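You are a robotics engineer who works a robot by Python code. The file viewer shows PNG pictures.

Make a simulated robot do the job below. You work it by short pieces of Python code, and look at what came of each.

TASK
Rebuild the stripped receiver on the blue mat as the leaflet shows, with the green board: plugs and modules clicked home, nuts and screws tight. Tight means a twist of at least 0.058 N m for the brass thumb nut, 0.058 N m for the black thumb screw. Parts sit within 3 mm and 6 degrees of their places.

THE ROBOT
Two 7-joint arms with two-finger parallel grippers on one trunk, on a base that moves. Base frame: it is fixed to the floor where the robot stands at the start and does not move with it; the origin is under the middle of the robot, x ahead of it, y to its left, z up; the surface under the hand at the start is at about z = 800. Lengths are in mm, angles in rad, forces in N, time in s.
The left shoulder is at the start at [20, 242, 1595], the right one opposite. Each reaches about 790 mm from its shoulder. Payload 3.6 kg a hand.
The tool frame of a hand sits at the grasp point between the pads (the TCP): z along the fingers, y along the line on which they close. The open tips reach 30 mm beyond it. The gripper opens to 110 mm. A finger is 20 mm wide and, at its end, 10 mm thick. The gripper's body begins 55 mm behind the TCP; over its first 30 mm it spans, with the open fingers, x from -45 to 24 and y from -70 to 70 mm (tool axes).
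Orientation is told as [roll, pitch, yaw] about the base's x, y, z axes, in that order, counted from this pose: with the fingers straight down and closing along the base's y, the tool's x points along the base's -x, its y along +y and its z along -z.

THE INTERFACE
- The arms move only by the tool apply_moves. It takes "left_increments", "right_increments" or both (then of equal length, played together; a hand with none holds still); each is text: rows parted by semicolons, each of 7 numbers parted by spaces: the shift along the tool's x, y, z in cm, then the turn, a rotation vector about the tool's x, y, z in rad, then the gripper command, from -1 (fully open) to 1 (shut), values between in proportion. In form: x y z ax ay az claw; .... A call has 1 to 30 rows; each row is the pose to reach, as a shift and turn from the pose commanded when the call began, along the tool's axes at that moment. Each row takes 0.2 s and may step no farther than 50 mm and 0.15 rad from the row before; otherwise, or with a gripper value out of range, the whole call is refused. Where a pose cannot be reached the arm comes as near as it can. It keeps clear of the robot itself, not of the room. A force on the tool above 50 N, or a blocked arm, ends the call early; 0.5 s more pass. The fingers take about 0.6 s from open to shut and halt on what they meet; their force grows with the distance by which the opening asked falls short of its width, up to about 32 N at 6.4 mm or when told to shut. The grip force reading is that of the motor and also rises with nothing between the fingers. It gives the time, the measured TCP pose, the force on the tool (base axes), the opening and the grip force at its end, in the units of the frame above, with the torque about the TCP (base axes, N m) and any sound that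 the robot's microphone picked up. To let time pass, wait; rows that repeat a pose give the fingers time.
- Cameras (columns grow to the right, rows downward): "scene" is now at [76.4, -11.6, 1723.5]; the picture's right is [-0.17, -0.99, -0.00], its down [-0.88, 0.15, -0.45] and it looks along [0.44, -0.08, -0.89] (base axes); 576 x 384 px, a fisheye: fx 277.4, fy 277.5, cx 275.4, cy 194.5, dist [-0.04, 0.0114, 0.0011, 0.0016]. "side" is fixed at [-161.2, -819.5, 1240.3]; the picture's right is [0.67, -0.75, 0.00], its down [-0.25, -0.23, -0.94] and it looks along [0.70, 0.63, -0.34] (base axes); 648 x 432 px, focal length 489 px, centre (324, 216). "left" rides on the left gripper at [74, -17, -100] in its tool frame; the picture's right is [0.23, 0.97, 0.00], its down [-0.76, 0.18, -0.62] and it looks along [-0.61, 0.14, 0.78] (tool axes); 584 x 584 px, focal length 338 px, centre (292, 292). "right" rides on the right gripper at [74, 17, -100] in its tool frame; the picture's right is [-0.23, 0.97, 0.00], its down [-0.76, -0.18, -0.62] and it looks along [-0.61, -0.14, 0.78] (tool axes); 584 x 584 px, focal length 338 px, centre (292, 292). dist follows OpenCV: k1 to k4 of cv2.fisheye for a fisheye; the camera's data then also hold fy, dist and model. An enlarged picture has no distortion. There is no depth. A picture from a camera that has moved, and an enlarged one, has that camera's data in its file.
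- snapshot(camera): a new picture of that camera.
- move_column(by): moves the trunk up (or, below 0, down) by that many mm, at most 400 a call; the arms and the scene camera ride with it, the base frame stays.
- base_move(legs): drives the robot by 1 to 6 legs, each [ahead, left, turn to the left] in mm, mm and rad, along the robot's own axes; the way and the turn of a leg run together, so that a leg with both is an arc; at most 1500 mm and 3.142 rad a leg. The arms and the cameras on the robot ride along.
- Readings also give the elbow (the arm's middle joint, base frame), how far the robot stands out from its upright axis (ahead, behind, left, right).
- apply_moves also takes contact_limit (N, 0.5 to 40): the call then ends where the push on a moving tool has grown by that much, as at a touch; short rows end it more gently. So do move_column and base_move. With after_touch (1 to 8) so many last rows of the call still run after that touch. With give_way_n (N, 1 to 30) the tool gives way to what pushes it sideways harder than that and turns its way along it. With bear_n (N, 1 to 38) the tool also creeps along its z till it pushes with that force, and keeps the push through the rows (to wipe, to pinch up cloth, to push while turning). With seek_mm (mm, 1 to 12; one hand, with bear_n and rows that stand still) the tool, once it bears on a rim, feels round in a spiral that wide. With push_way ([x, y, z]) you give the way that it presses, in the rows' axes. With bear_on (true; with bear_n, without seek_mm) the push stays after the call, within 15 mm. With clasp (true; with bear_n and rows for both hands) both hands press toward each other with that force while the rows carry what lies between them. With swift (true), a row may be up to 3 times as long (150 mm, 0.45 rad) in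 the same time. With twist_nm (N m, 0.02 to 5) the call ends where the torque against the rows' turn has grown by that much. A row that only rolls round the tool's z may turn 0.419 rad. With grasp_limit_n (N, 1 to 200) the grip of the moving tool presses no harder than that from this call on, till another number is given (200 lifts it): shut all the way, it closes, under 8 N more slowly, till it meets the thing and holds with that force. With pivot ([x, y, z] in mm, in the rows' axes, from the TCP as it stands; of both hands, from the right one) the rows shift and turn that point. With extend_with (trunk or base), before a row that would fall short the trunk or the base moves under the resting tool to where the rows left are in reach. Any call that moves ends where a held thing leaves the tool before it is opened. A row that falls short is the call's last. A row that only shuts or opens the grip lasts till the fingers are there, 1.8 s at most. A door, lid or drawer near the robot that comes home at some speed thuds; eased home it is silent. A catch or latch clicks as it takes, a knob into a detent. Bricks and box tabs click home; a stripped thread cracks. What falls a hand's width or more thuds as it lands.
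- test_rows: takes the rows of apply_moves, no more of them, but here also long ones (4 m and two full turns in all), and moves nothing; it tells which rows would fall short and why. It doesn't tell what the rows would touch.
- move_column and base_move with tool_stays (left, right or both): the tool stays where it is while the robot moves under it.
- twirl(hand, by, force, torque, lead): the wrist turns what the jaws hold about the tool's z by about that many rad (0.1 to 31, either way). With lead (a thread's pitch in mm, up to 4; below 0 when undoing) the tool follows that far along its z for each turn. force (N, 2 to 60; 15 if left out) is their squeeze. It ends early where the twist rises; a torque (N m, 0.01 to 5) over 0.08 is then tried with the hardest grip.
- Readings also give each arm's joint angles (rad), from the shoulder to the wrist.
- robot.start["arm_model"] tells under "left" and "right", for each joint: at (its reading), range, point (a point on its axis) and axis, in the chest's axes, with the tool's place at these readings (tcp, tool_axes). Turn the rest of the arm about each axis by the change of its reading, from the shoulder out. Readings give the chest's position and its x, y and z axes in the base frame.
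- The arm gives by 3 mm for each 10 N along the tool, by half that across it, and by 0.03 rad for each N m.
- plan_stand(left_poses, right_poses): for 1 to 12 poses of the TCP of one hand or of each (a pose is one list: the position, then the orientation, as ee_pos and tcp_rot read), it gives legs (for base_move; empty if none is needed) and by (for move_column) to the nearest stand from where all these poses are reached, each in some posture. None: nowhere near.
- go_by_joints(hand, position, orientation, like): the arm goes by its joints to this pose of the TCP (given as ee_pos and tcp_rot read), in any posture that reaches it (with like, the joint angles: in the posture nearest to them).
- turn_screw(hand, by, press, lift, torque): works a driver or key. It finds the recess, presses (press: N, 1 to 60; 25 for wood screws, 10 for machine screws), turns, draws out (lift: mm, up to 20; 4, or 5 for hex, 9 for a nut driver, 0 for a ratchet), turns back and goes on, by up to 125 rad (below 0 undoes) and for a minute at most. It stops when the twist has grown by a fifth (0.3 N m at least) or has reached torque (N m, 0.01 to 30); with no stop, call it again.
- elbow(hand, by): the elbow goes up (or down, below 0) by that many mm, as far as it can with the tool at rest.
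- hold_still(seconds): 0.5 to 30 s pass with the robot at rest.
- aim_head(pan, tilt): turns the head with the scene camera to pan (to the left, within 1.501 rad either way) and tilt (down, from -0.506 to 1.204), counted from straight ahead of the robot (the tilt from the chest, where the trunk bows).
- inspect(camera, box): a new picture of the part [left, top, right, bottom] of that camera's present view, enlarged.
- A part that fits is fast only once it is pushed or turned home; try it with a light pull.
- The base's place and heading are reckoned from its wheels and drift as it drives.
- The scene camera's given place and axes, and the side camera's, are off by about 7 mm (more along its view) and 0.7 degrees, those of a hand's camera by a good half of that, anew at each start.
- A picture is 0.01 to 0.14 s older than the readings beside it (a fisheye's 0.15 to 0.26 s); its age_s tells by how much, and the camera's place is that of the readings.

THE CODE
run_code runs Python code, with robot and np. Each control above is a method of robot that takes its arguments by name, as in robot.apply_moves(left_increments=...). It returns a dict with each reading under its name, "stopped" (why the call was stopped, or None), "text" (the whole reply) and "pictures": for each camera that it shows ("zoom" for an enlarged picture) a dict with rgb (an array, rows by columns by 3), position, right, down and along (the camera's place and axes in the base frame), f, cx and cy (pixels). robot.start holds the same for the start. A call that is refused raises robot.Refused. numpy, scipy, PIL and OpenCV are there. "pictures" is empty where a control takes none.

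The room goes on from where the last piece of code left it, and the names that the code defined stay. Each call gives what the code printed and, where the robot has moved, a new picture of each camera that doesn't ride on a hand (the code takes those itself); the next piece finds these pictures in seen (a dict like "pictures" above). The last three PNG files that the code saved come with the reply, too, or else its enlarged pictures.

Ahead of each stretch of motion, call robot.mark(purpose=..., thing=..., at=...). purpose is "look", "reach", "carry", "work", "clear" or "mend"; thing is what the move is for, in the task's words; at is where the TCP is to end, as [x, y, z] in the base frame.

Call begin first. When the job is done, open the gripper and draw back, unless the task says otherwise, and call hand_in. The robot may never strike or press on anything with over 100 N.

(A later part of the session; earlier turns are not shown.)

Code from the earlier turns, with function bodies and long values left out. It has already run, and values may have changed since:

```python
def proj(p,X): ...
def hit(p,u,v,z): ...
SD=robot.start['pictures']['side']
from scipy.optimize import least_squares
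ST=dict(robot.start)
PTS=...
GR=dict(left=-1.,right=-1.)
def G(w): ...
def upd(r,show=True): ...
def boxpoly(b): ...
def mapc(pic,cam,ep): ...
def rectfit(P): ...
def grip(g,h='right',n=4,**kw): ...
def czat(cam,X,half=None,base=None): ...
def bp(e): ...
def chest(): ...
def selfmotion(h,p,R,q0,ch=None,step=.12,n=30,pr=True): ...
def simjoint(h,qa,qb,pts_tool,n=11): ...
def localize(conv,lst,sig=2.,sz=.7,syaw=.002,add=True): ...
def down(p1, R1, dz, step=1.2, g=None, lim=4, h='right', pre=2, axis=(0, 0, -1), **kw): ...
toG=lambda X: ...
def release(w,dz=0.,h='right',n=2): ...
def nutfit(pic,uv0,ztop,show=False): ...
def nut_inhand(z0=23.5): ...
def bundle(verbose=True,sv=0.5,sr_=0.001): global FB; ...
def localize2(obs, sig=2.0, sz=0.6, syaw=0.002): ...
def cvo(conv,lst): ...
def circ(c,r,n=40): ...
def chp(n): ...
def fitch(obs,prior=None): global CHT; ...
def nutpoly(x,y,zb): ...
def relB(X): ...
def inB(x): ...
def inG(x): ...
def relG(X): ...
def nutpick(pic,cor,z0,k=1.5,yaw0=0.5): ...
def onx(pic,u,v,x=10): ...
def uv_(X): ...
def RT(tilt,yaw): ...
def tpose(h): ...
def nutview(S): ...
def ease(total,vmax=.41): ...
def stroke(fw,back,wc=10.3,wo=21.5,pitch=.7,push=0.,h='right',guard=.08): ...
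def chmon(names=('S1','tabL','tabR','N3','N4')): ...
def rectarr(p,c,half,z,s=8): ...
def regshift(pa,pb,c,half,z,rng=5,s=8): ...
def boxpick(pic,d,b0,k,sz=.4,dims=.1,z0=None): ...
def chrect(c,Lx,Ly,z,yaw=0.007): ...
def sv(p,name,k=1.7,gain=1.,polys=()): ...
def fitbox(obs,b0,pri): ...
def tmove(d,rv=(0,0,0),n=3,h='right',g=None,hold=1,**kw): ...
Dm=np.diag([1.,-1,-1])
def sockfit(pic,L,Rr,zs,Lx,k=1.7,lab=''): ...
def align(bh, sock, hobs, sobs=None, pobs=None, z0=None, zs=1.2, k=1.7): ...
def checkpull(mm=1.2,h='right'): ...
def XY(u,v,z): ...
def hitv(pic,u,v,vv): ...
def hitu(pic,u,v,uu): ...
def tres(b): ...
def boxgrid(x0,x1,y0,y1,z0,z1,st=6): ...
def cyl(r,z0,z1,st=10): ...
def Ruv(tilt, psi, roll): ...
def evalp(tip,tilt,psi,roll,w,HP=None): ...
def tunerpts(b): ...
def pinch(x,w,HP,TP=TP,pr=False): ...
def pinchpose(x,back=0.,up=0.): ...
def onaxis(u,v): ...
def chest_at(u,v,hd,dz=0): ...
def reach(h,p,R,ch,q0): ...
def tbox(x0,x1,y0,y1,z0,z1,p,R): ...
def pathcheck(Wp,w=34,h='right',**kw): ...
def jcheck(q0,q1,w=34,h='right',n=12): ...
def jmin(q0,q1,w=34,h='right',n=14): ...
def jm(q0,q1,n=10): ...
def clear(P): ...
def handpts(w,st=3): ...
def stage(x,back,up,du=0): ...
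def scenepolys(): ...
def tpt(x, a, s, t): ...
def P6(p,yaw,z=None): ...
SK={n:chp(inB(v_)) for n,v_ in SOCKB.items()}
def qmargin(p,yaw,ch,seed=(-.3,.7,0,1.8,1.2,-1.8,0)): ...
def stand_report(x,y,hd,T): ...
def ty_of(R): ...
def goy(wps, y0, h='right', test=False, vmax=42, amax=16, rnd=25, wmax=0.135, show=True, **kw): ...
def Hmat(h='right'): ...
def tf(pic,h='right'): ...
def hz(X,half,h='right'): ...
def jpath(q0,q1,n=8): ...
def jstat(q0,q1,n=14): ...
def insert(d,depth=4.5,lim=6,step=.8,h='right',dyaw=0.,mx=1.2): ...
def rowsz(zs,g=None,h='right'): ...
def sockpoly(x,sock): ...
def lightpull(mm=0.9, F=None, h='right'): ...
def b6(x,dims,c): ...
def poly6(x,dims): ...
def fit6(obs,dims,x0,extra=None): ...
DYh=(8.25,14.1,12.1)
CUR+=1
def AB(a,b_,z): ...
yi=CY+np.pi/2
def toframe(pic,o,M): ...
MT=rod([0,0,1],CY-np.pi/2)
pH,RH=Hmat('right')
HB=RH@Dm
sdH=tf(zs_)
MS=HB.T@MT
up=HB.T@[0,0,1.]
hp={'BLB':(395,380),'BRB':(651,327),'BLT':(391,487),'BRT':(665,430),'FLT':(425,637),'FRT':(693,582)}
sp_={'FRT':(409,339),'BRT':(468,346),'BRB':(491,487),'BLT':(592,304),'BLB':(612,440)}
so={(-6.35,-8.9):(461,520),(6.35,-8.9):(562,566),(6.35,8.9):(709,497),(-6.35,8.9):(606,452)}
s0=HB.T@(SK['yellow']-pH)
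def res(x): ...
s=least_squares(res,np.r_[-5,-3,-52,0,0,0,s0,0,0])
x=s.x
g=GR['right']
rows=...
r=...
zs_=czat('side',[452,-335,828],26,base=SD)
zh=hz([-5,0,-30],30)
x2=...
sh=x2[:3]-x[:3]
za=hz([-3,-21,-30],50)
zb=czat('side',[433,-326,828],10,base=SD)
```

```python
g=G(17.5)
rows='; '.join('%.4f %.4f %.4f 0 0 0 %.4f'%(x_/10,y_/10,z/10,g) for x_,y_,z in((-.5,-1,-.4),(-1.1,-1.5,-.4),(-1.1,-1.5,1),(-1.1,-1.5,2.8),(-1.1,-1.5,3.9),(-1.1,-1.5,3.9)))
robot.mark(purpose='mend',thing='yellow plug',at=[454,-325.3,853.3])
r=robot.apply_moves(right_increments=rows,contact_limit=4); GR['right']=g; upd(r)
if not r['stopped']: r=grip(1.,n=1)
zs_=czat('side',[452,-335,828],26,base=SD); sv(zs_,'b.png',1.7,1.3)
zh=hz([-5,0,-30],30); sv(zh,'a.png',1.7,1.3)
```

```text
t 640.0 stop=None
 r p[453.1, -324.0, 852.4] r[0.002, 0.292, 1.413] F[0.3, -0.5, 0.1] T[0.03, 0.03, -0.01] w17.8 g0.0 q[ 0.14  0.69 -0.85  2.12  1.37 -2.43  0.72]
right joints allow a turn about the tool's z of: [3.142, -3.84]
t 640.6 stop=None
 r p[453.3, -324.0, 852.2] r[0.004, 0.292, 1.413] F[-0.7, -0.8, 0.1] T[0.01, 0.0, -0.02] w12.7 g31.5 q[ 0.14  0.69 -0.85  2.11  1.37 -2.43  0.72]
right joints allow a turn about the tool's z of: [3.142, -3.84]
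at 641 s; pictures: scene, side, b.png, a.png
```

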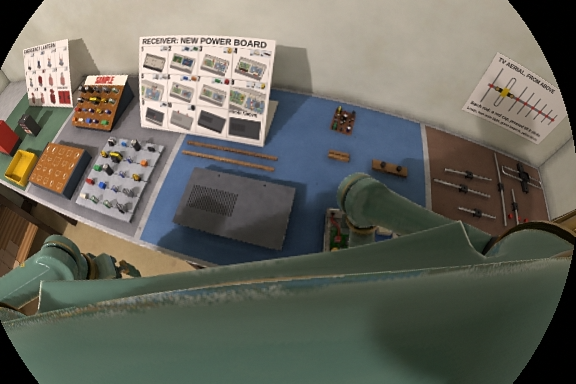

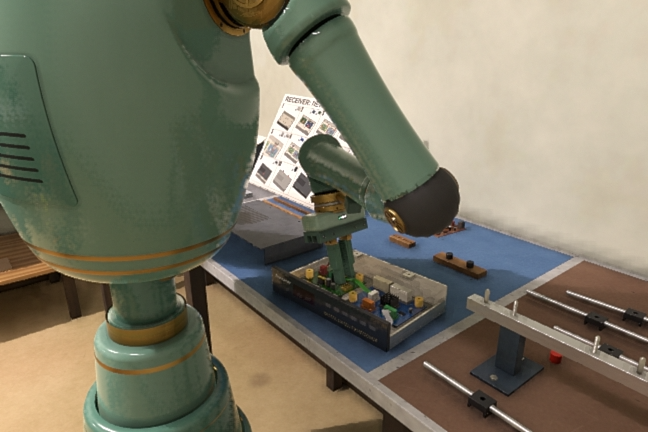

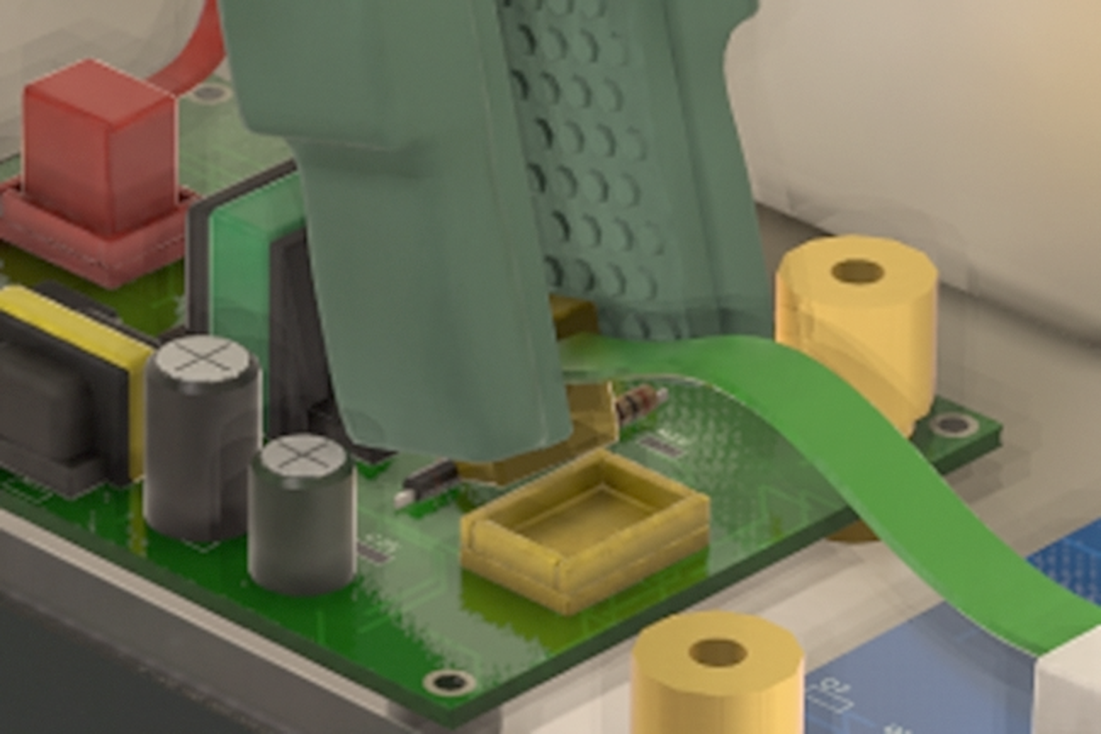

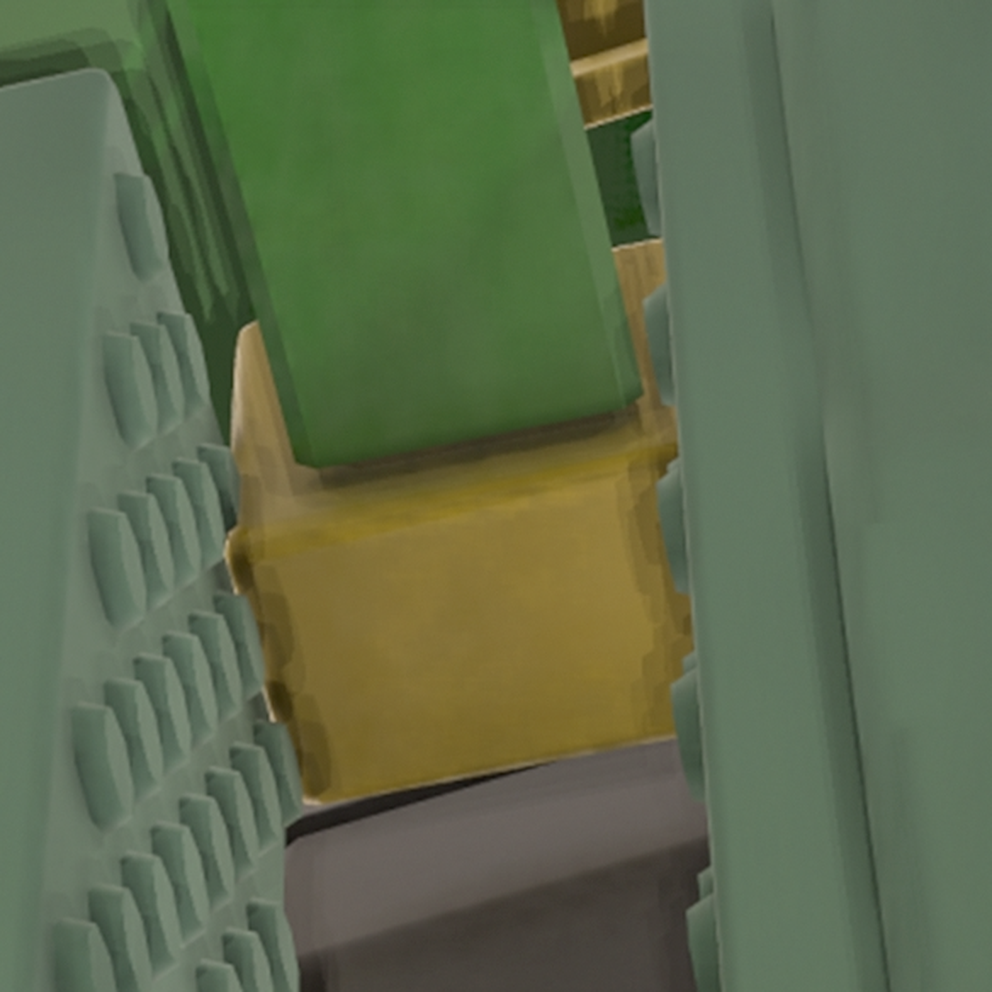

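```python
xin=fit6([(zh,1.7,{'BLB':(238,326),'BLT':(226,549),'FLT':(298,809)})],DYh,[-6.5,0,-29.3,0,0,0],lambda v:[(v[2]+29.4)/.5,v[1]/.3,v[3]/.005,v[4]/.02,v[5]/.005])
sv(zh,'c.png',1.7,1.3,poly6(xin,DYh))
p,R=tpose('right'); pl=p+R@Dm@xin[:3]
sock=pl-MT@[-15.1,7.9,3.1]; print('socket now',sock.round(1))
Ru=RT(0,yi); tg=sock+[0,0,4+6.05]-Ru@Dm@xin[:3]; print(tg)
W=[(p-R[:,2]*11+[0,-2,0],-0.27,1.42,None),(tg+[0,0,4],0,yi,None),(tg,0,yi,None)]
if goy(W,1.413,test=True,rnd=6,vmax=18,amax=8):
    robot.mark(purpose='carry',thing='yellow plug',at=list(tg))
    r=goy(W,1.413,rnd=6,vmax=18,amax=8)
    zs_=czat('side',[446,-342,826],18,base=SD); sv(zs_,'b.png',1.7,1.3)
    zh=hz([-5,0,-36],36); sv(zh,'a.png',1.7,1.3)
```

```text
pose [ -5.127  -0.439 -28.821  -0.002   0.008  -0.005] res [-0.5  1.2 -0.5  1.4  0.7 -2.6  1.2 -1.5 -0.5  0.4 -0.9]
socket now [ 445.9 -342.1  819.5]
[ 446.081 -347.259  858.381]
5 rows: every row is in reach
t 642.2 stop=None
 r p[444.6, -347.1, 858.5] r[-0.009, 0.001, 1.518] F[-0.6, 0.7, 0.5] T[0.01, 0.02, -0.03] w12.7 g32.3 q[-0.07  0.94 -0.7   2.26  1.1  -1.78  0.21]
right joints allow a turn about the tool's z of: [3.491, -3.316]
  cam-pose [ 444.13 -348.39  858.81] [-0.002  1.521] err [-1.95 -1.14  0.43]
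at 642 s; pictures: scene, side, c.png, b.png, a.png
```

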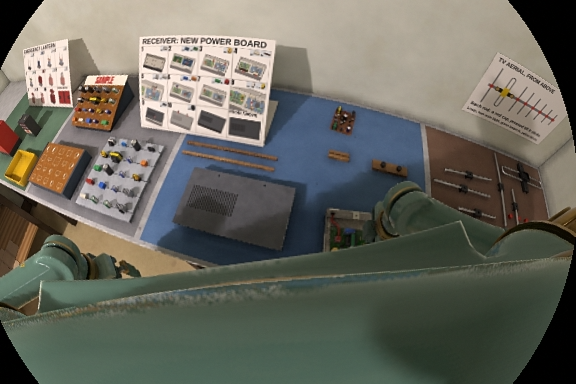

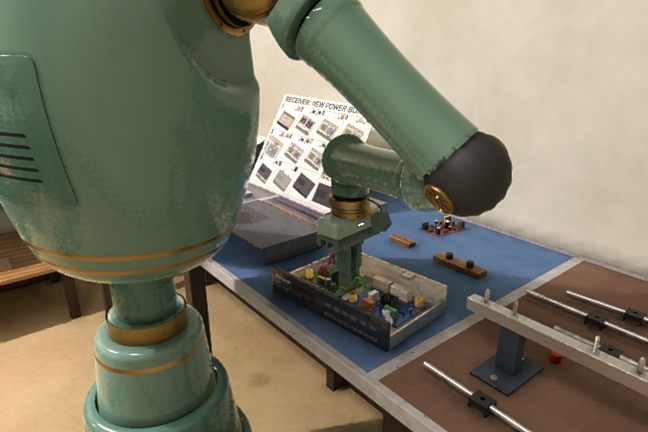

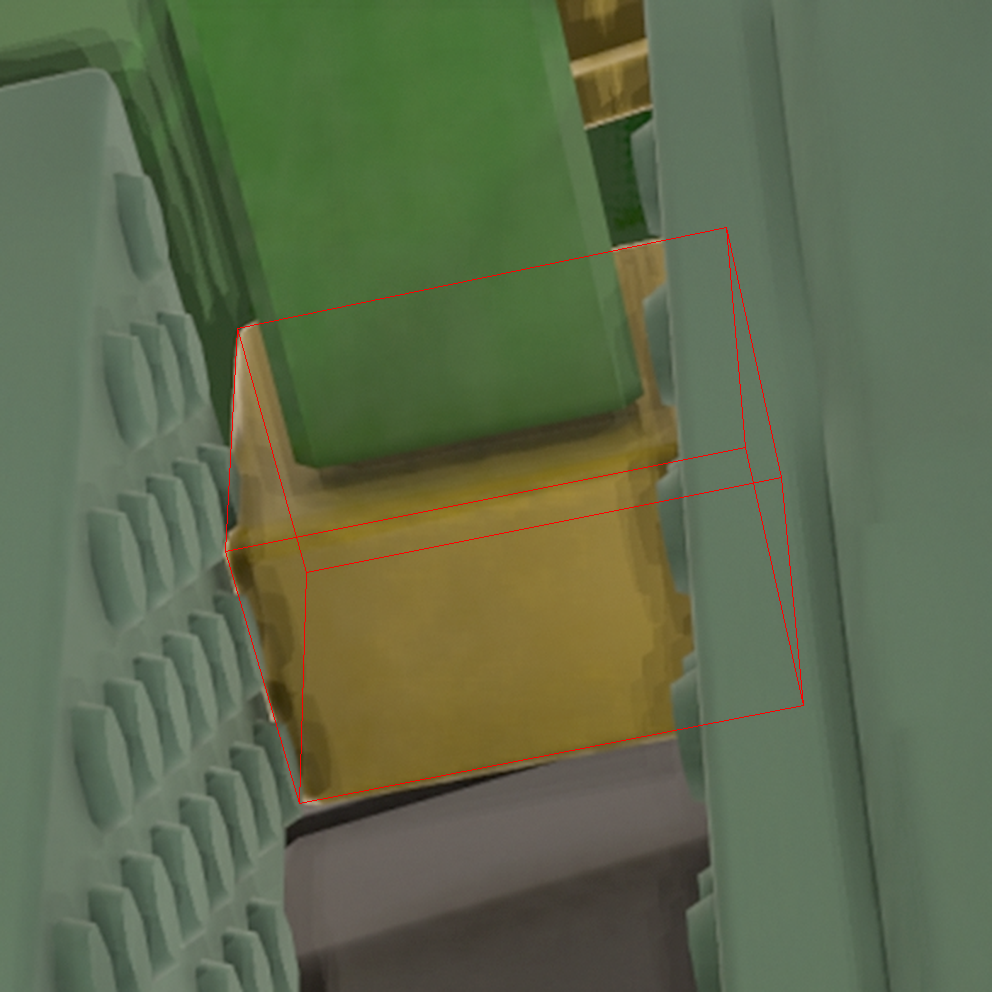

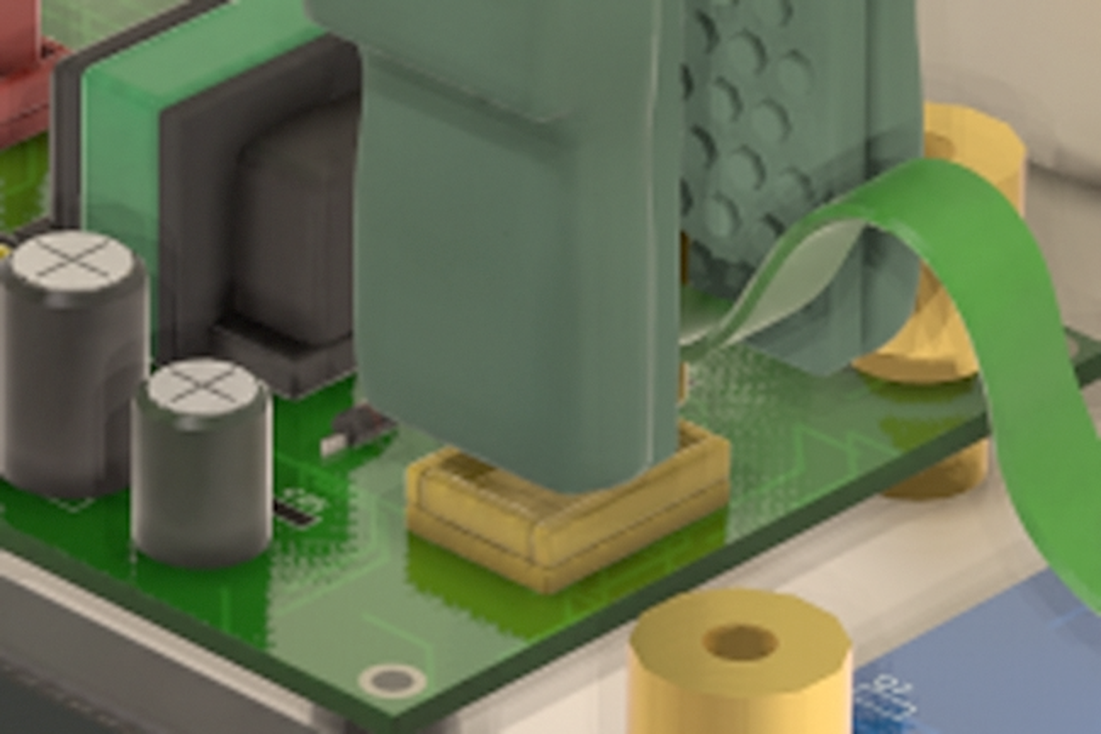

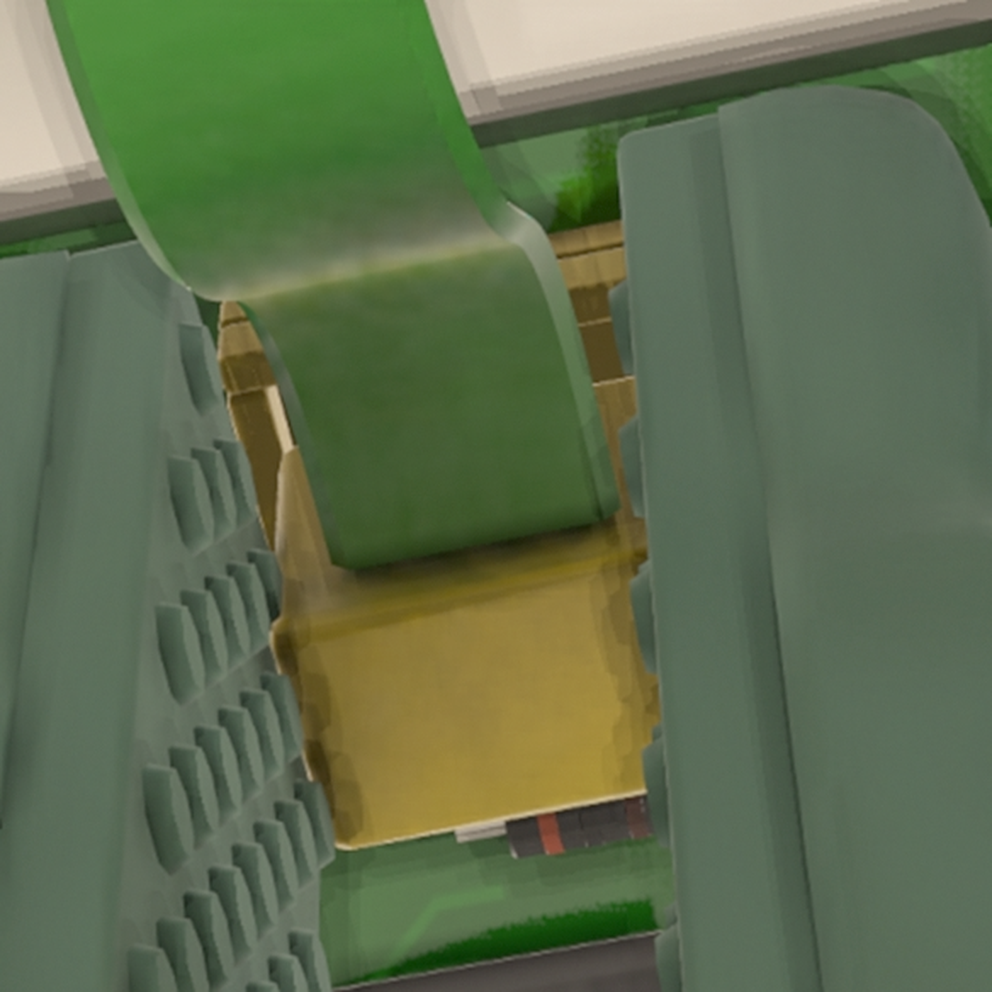

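```python
DYh=(8.3,13.75,12.1)
xin=fit6([(zh,1.7,{'BLB':(282,452),'BLT':(271,636),'FLT':(334,853)})],DYh,xin,lambda v:[(v[2]+29.1)/.4,(v[1]+.2)/.2,v[3]/.005,v[4]/.02,v[5]/.005])
bh=np.array([xin[0],xin[1],0,8.3,13.75,xin[2]-6.05,xin[2]+6.05]); SY=(12.4,17.9,1.8)
d,dy=align(bh,SY,(zh,{'BLi':(265,387),'BLo':(219,356)}),(zs_,{'FRo':(407,468),'BRo':(547,530),'BLo':(729,441)}),{'BLB':(686,398),'BLT':(686,232)},z0=-38.2)
xs=np.r_[bh[0]+d[0],bh[1]+d[1],bh[5]+d[2],bh[2]+dy]
sv(zh,'a.png',1.7,1.3,boxpoly(bh)+sockpoly(xs,SY))
sdH=tf(zs_); o=np.array([547,530])/1.7-proj(sdH,sockpoly(xs,SY)[0][1]); sdH['cx']+=o[0]; sdH['cy']+=o[1]
fing=[[[10,s*6.35,-30],[10,s*6.35,0]] for s in(1,-1)]+[[[10,s*6.35,-30],[-10,s*6.35,-30]] for s in(1,)]
sv(sdH,'b.png',1.7,1.3,boxpoly(bh)+sockpoly(xs,SY)+fing)
```

```text
pose [ -5.169  -0.295 -28.889  -0.002   0.012  -0.002] res [-0.4  0.6  0.1  1.   0.1 -1.7  0.5 -0.5 -0.3  0.6 -0.3]
socket [ -4.757  -0.368 -37.75   -0.031] offset H [ 0.41 -0.07 -2.81] dyaw -0.031 res [ 3.5  1.3 -3.3 -0.9 -0.  -0.1 -1.   1.6  1.8 -0.9 -0.7 -0.6 -0.1  0.   0.4]
at 642 s; pictures: a.png, b.png
```

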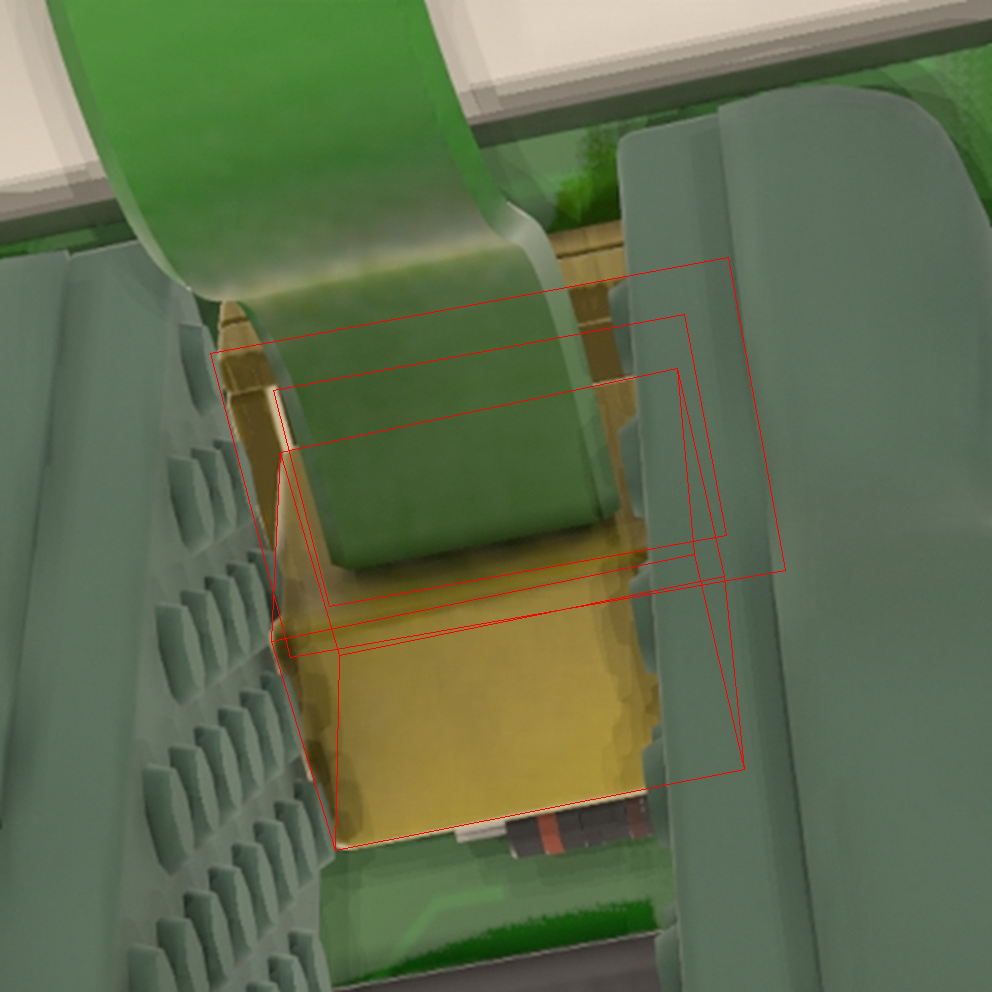

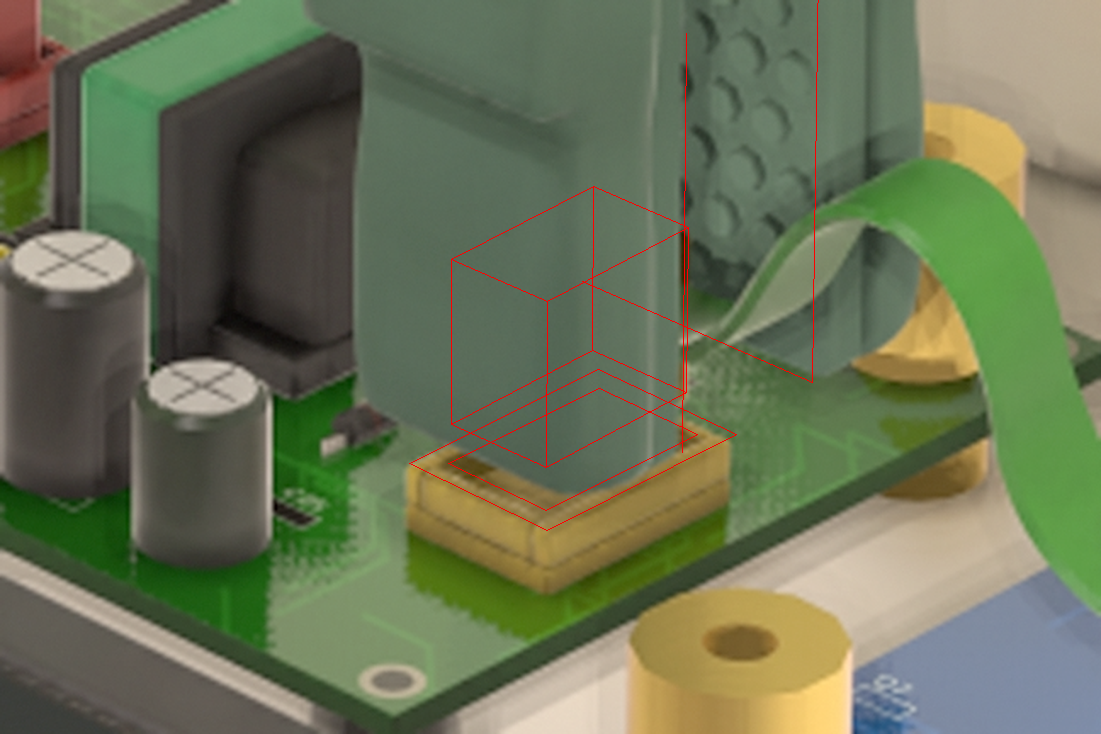

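```python
robot.mark(purpose='work',thing='yellow plug',at=[444.6,-347.7,853])
r=insert(np.array([0.5,0.1,-2.9]),lim=10,dyaw=-0.008)
if 'snap' in r['text']: r=lightpull(0.8)
zs_=czat('side',[446,-362,828],34,base=SD); sv(zs_,'b.png',1.7,1.3)
zh=hz([-5,0,-34],36); sv(zh,'a.png',1.7,1.3)
```

```text
t 645.3 stop=stopped in row 13 (right hand): the force on the tool changed by as much as was asked; the commanded pose now lies on the row's line, as far along as the tool got
 r p[444.1, -347.1, 853.9] r[-0.003, 0.006, 1.51] F[-0.7, 1.3, 1.5] T[-0.06, 0.06, 0.0] w12.7 g32.2 q[-0.07  0.93 -0.7   2.24  1.1  -1.76  0.21]
right joints allow a turn about the tool's z of: [3.491, -3.316] | heard: snap | stopped in row 13 (right hand): the force on the tool changed by as much as was asked; the commanded pose now lies on the row's line, as far along as the tool got
  moved [ 1.63  1.05 -4.12]
t 646.3 stop=None
 r p[444.1, -347.1, 854.0] r[-0.003, 0.006, 1.51] F[-0.7, -0.1, -2.8] T[-0.06, 0.05, -0.03] w12.7 g31.7 q[-0.07  0.93 -0.7   2.24  1.1  -1.77  0.21]
right joints allow a turn about the tool's z of: [3.491, -3.316]
  mean force [-0.41, 0.15, -2.47]
at 646 s; pictures: scene, side, b.png, a.png
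```

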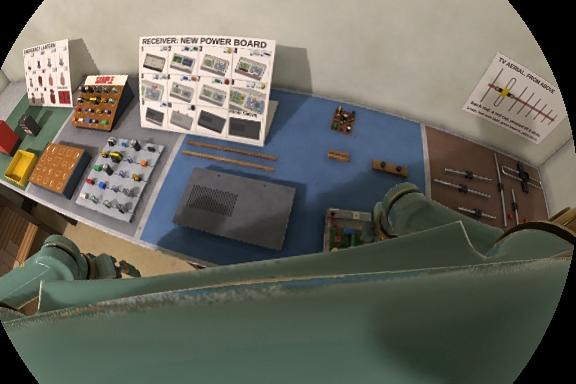

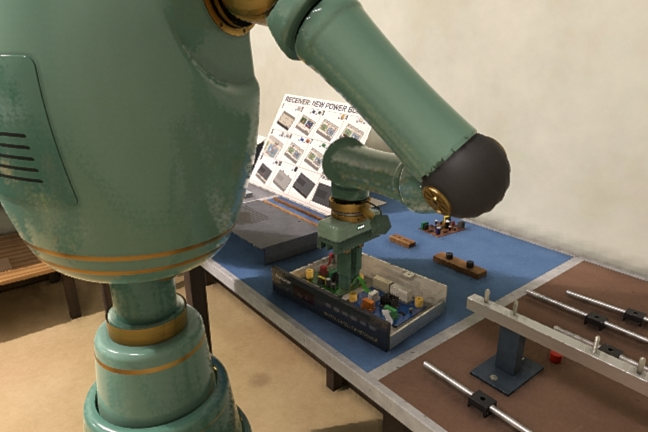

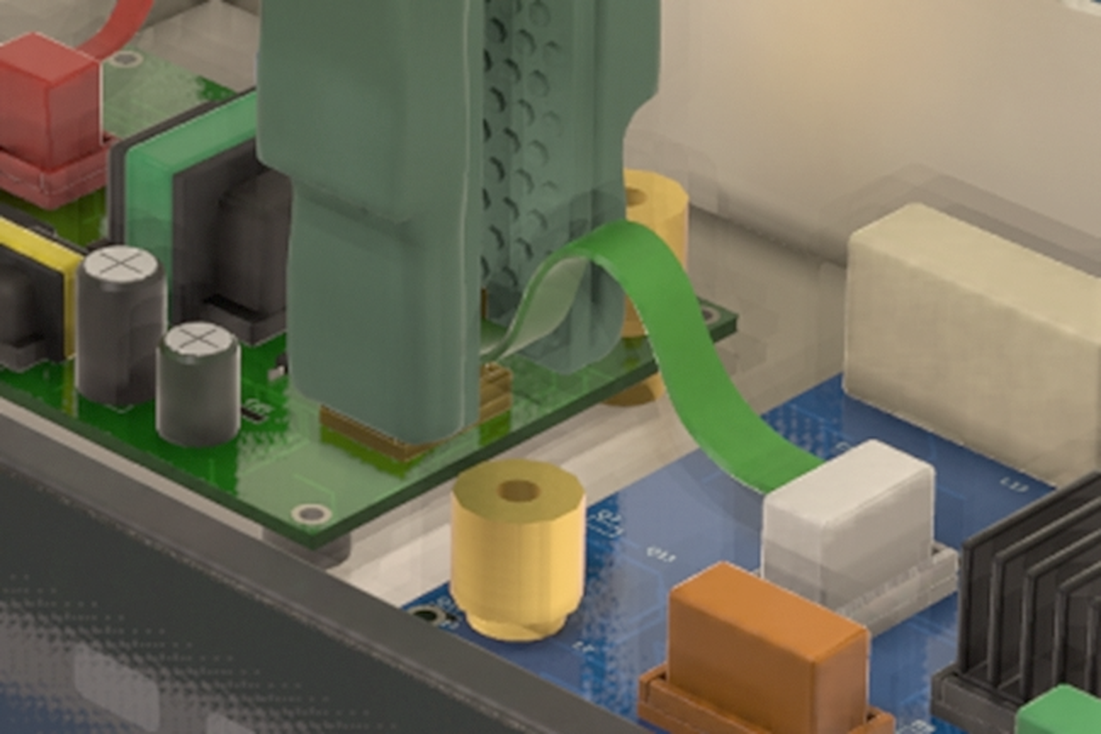

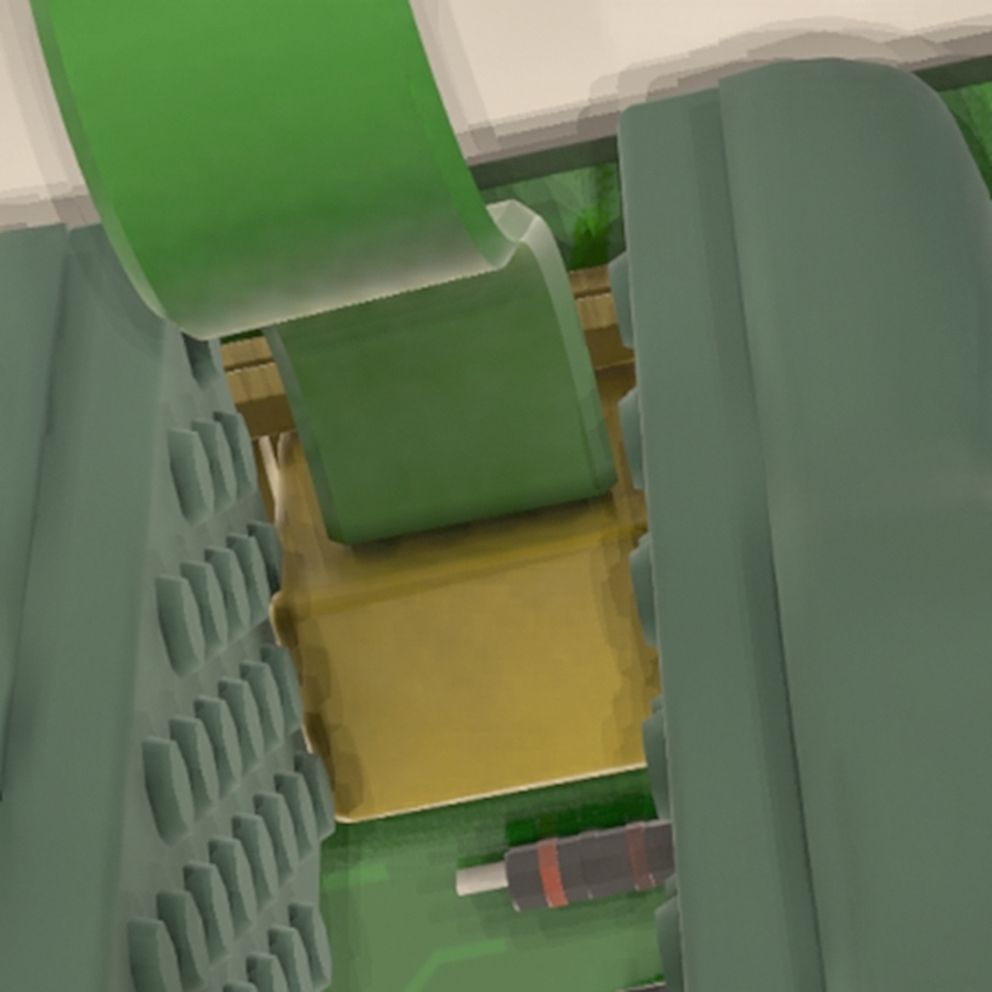

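```python
robot.mark(purpose='clear',thing='yellow plug',at=[444,-347,900])
r=robot.apply_moves(right_increments=rowsz([0.5],g=GR['right'])+'; '+rowsz([0.5,0.5],g=G(21))); GR['right']=G(21); upd(r)
z1=robot.inspect(camera='scene',box=[138,98,202,135])['pictures']['zoom']; sv(z1,'a.png',1.8,1.0)
z2=robot.inspect(camera='scene',box=[195,102,268,145])['pictures']['zoom']; sv(z2,'b.png',1.8,1.0)
z3=robot.inspect(camera='scene',box=[168,160,305,256])['pictures']['zoom']; sv(z3,'c.png',1.8,1.3)
```

```text
t 647.2 stop=None
 r p[444.1, -349.7, 854.6] r[-0.003, 0.006, 1.51] F[-0.7, 0.0, 0.2] T[0.0, 0.01, -0.01] w20.9 g0.0 q[-0.07  0.94 -0.7   2.25  1.1  -1.76  0.21]
right joints allow a turn about the tool's z of: [3.491, -3.316]
at 647 s; pictures: scene, side, a.png, b.png, c.png
```

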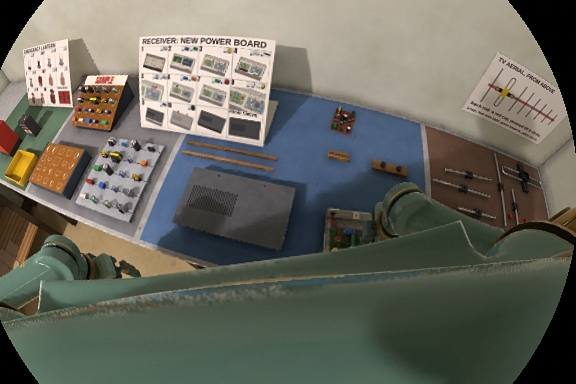

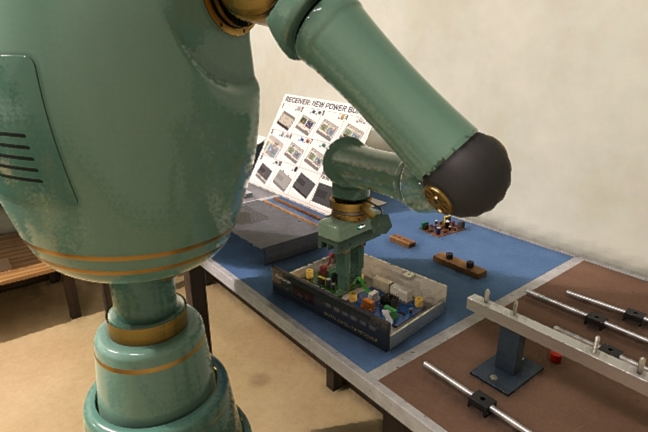

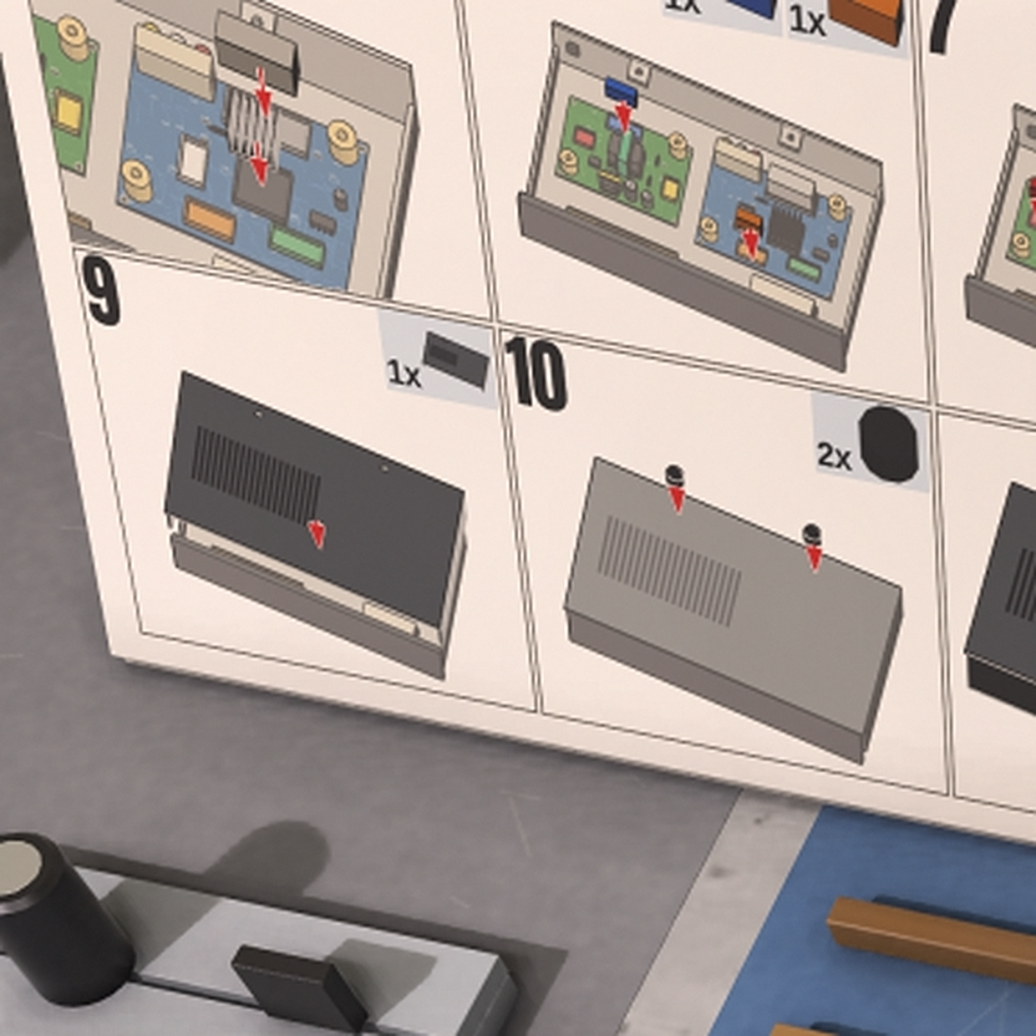

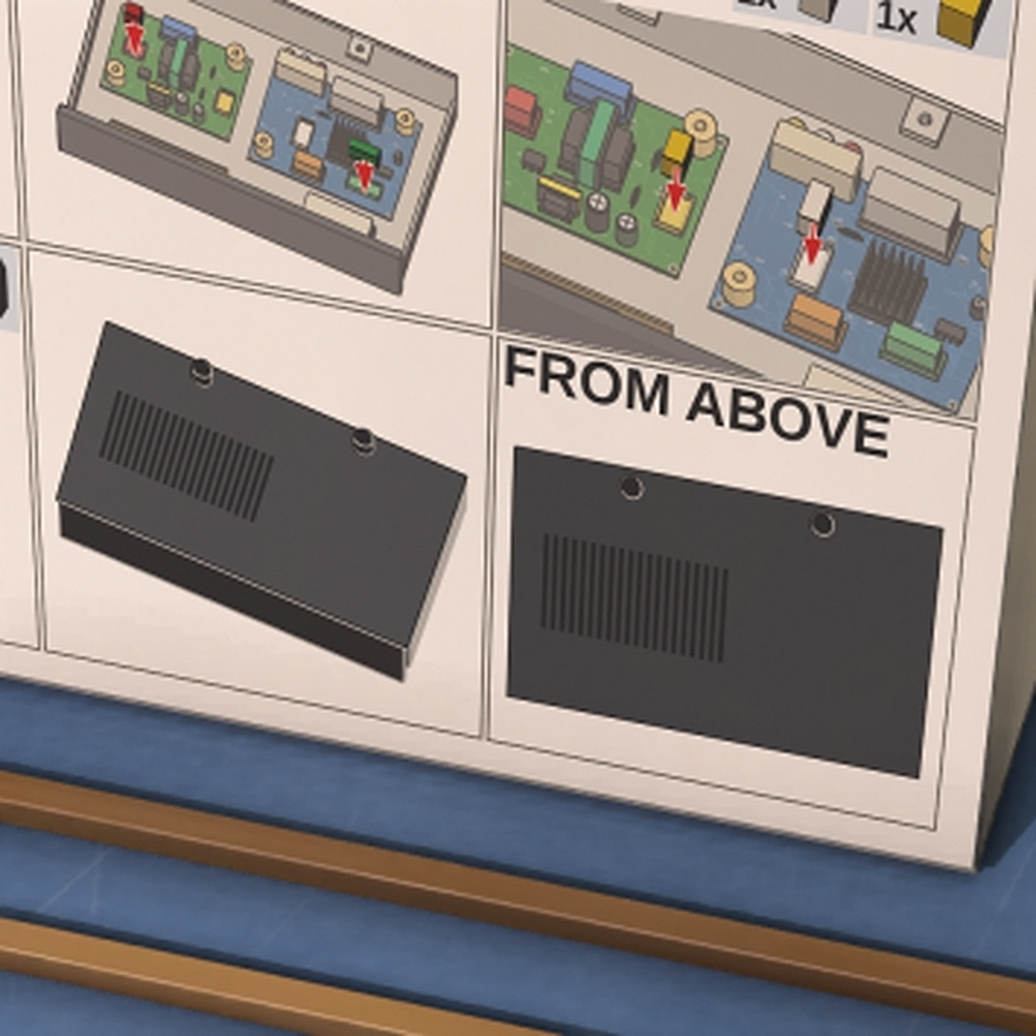

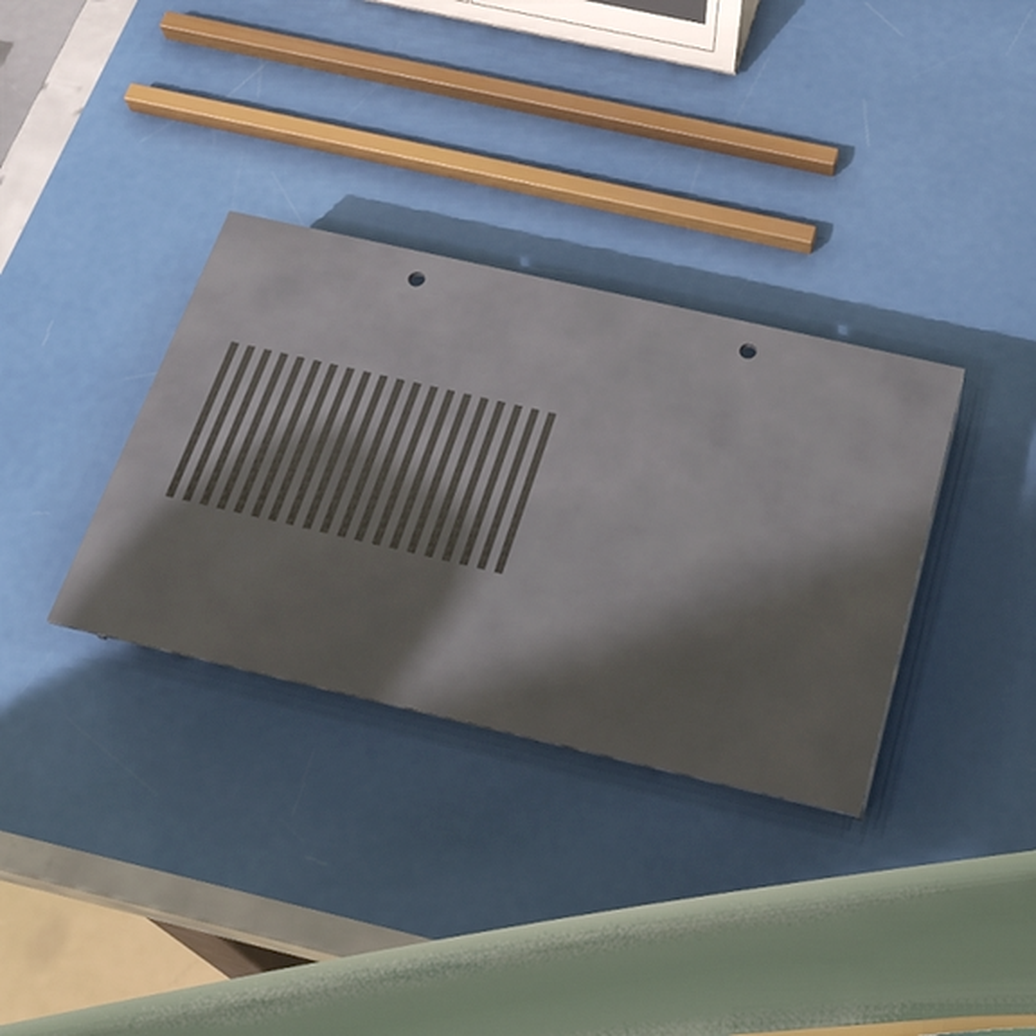

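```python
cvc={n:hit(mapc(z3,'scene',CUR),u/1.8,v/1.8,841) for n,(u,v) in dict(FL=(48,621),FR=(860,817),BR=(965,368),BL=(230,211),hL=(416,279),hR=(748,351)).items()}
print({k:v.round(1) for k,v in cvc.items()}); print(rectfit([cvc[k] for k in('FL','FR','BR','BL')]))
a=czat('side',[480,-160,822],55,base=SD); sv(a,'a.png',1.7,1.4)
b_=czat('side',[385,-490,826],40,base=SD); sv(b_,'b.png',1.7,1.4)
c_=czat('side',[505,-498,826],40,base=SD); sv(c_,'c.png',1.7,1.4)
print(chp('tabL'),chp('tabR')); print([k for k in PTS.keys()])
```

```text
{'FL': array([467.7, 123.1, 841. ]), 'FR': array([ 423.3, -138.9,  841. ]), 'BR': array([ 580.8, -165.1,  841. ]), 'BL': array([623.9,  96.8, 841. ]), 'hL': array([601.4,  26.9, 841. ]), 'hR': array([581.8, -90.7, 841. ])}
(array([523.929, -20.998, 841.   ]), np.float64(-0.16557974151393057), np.float64(159.08707221087047), np.float64(265.5729839835428))
[ 513.167 -311.736  852.337] [ 506.326 -431.094  852.477]
['nutA', 'nutB', 'nutC', 'nutD', 'P1', 'P3', 'P4', 'P2', 'tabL', 'tabR', 'gh1', 'gh2', 'bh1', 'bh2', 'cvL', 'cvR', 'S1', 'S2', 'S3', 'S4']
at 647 s; pictures: a.png, b.png, c.png
```

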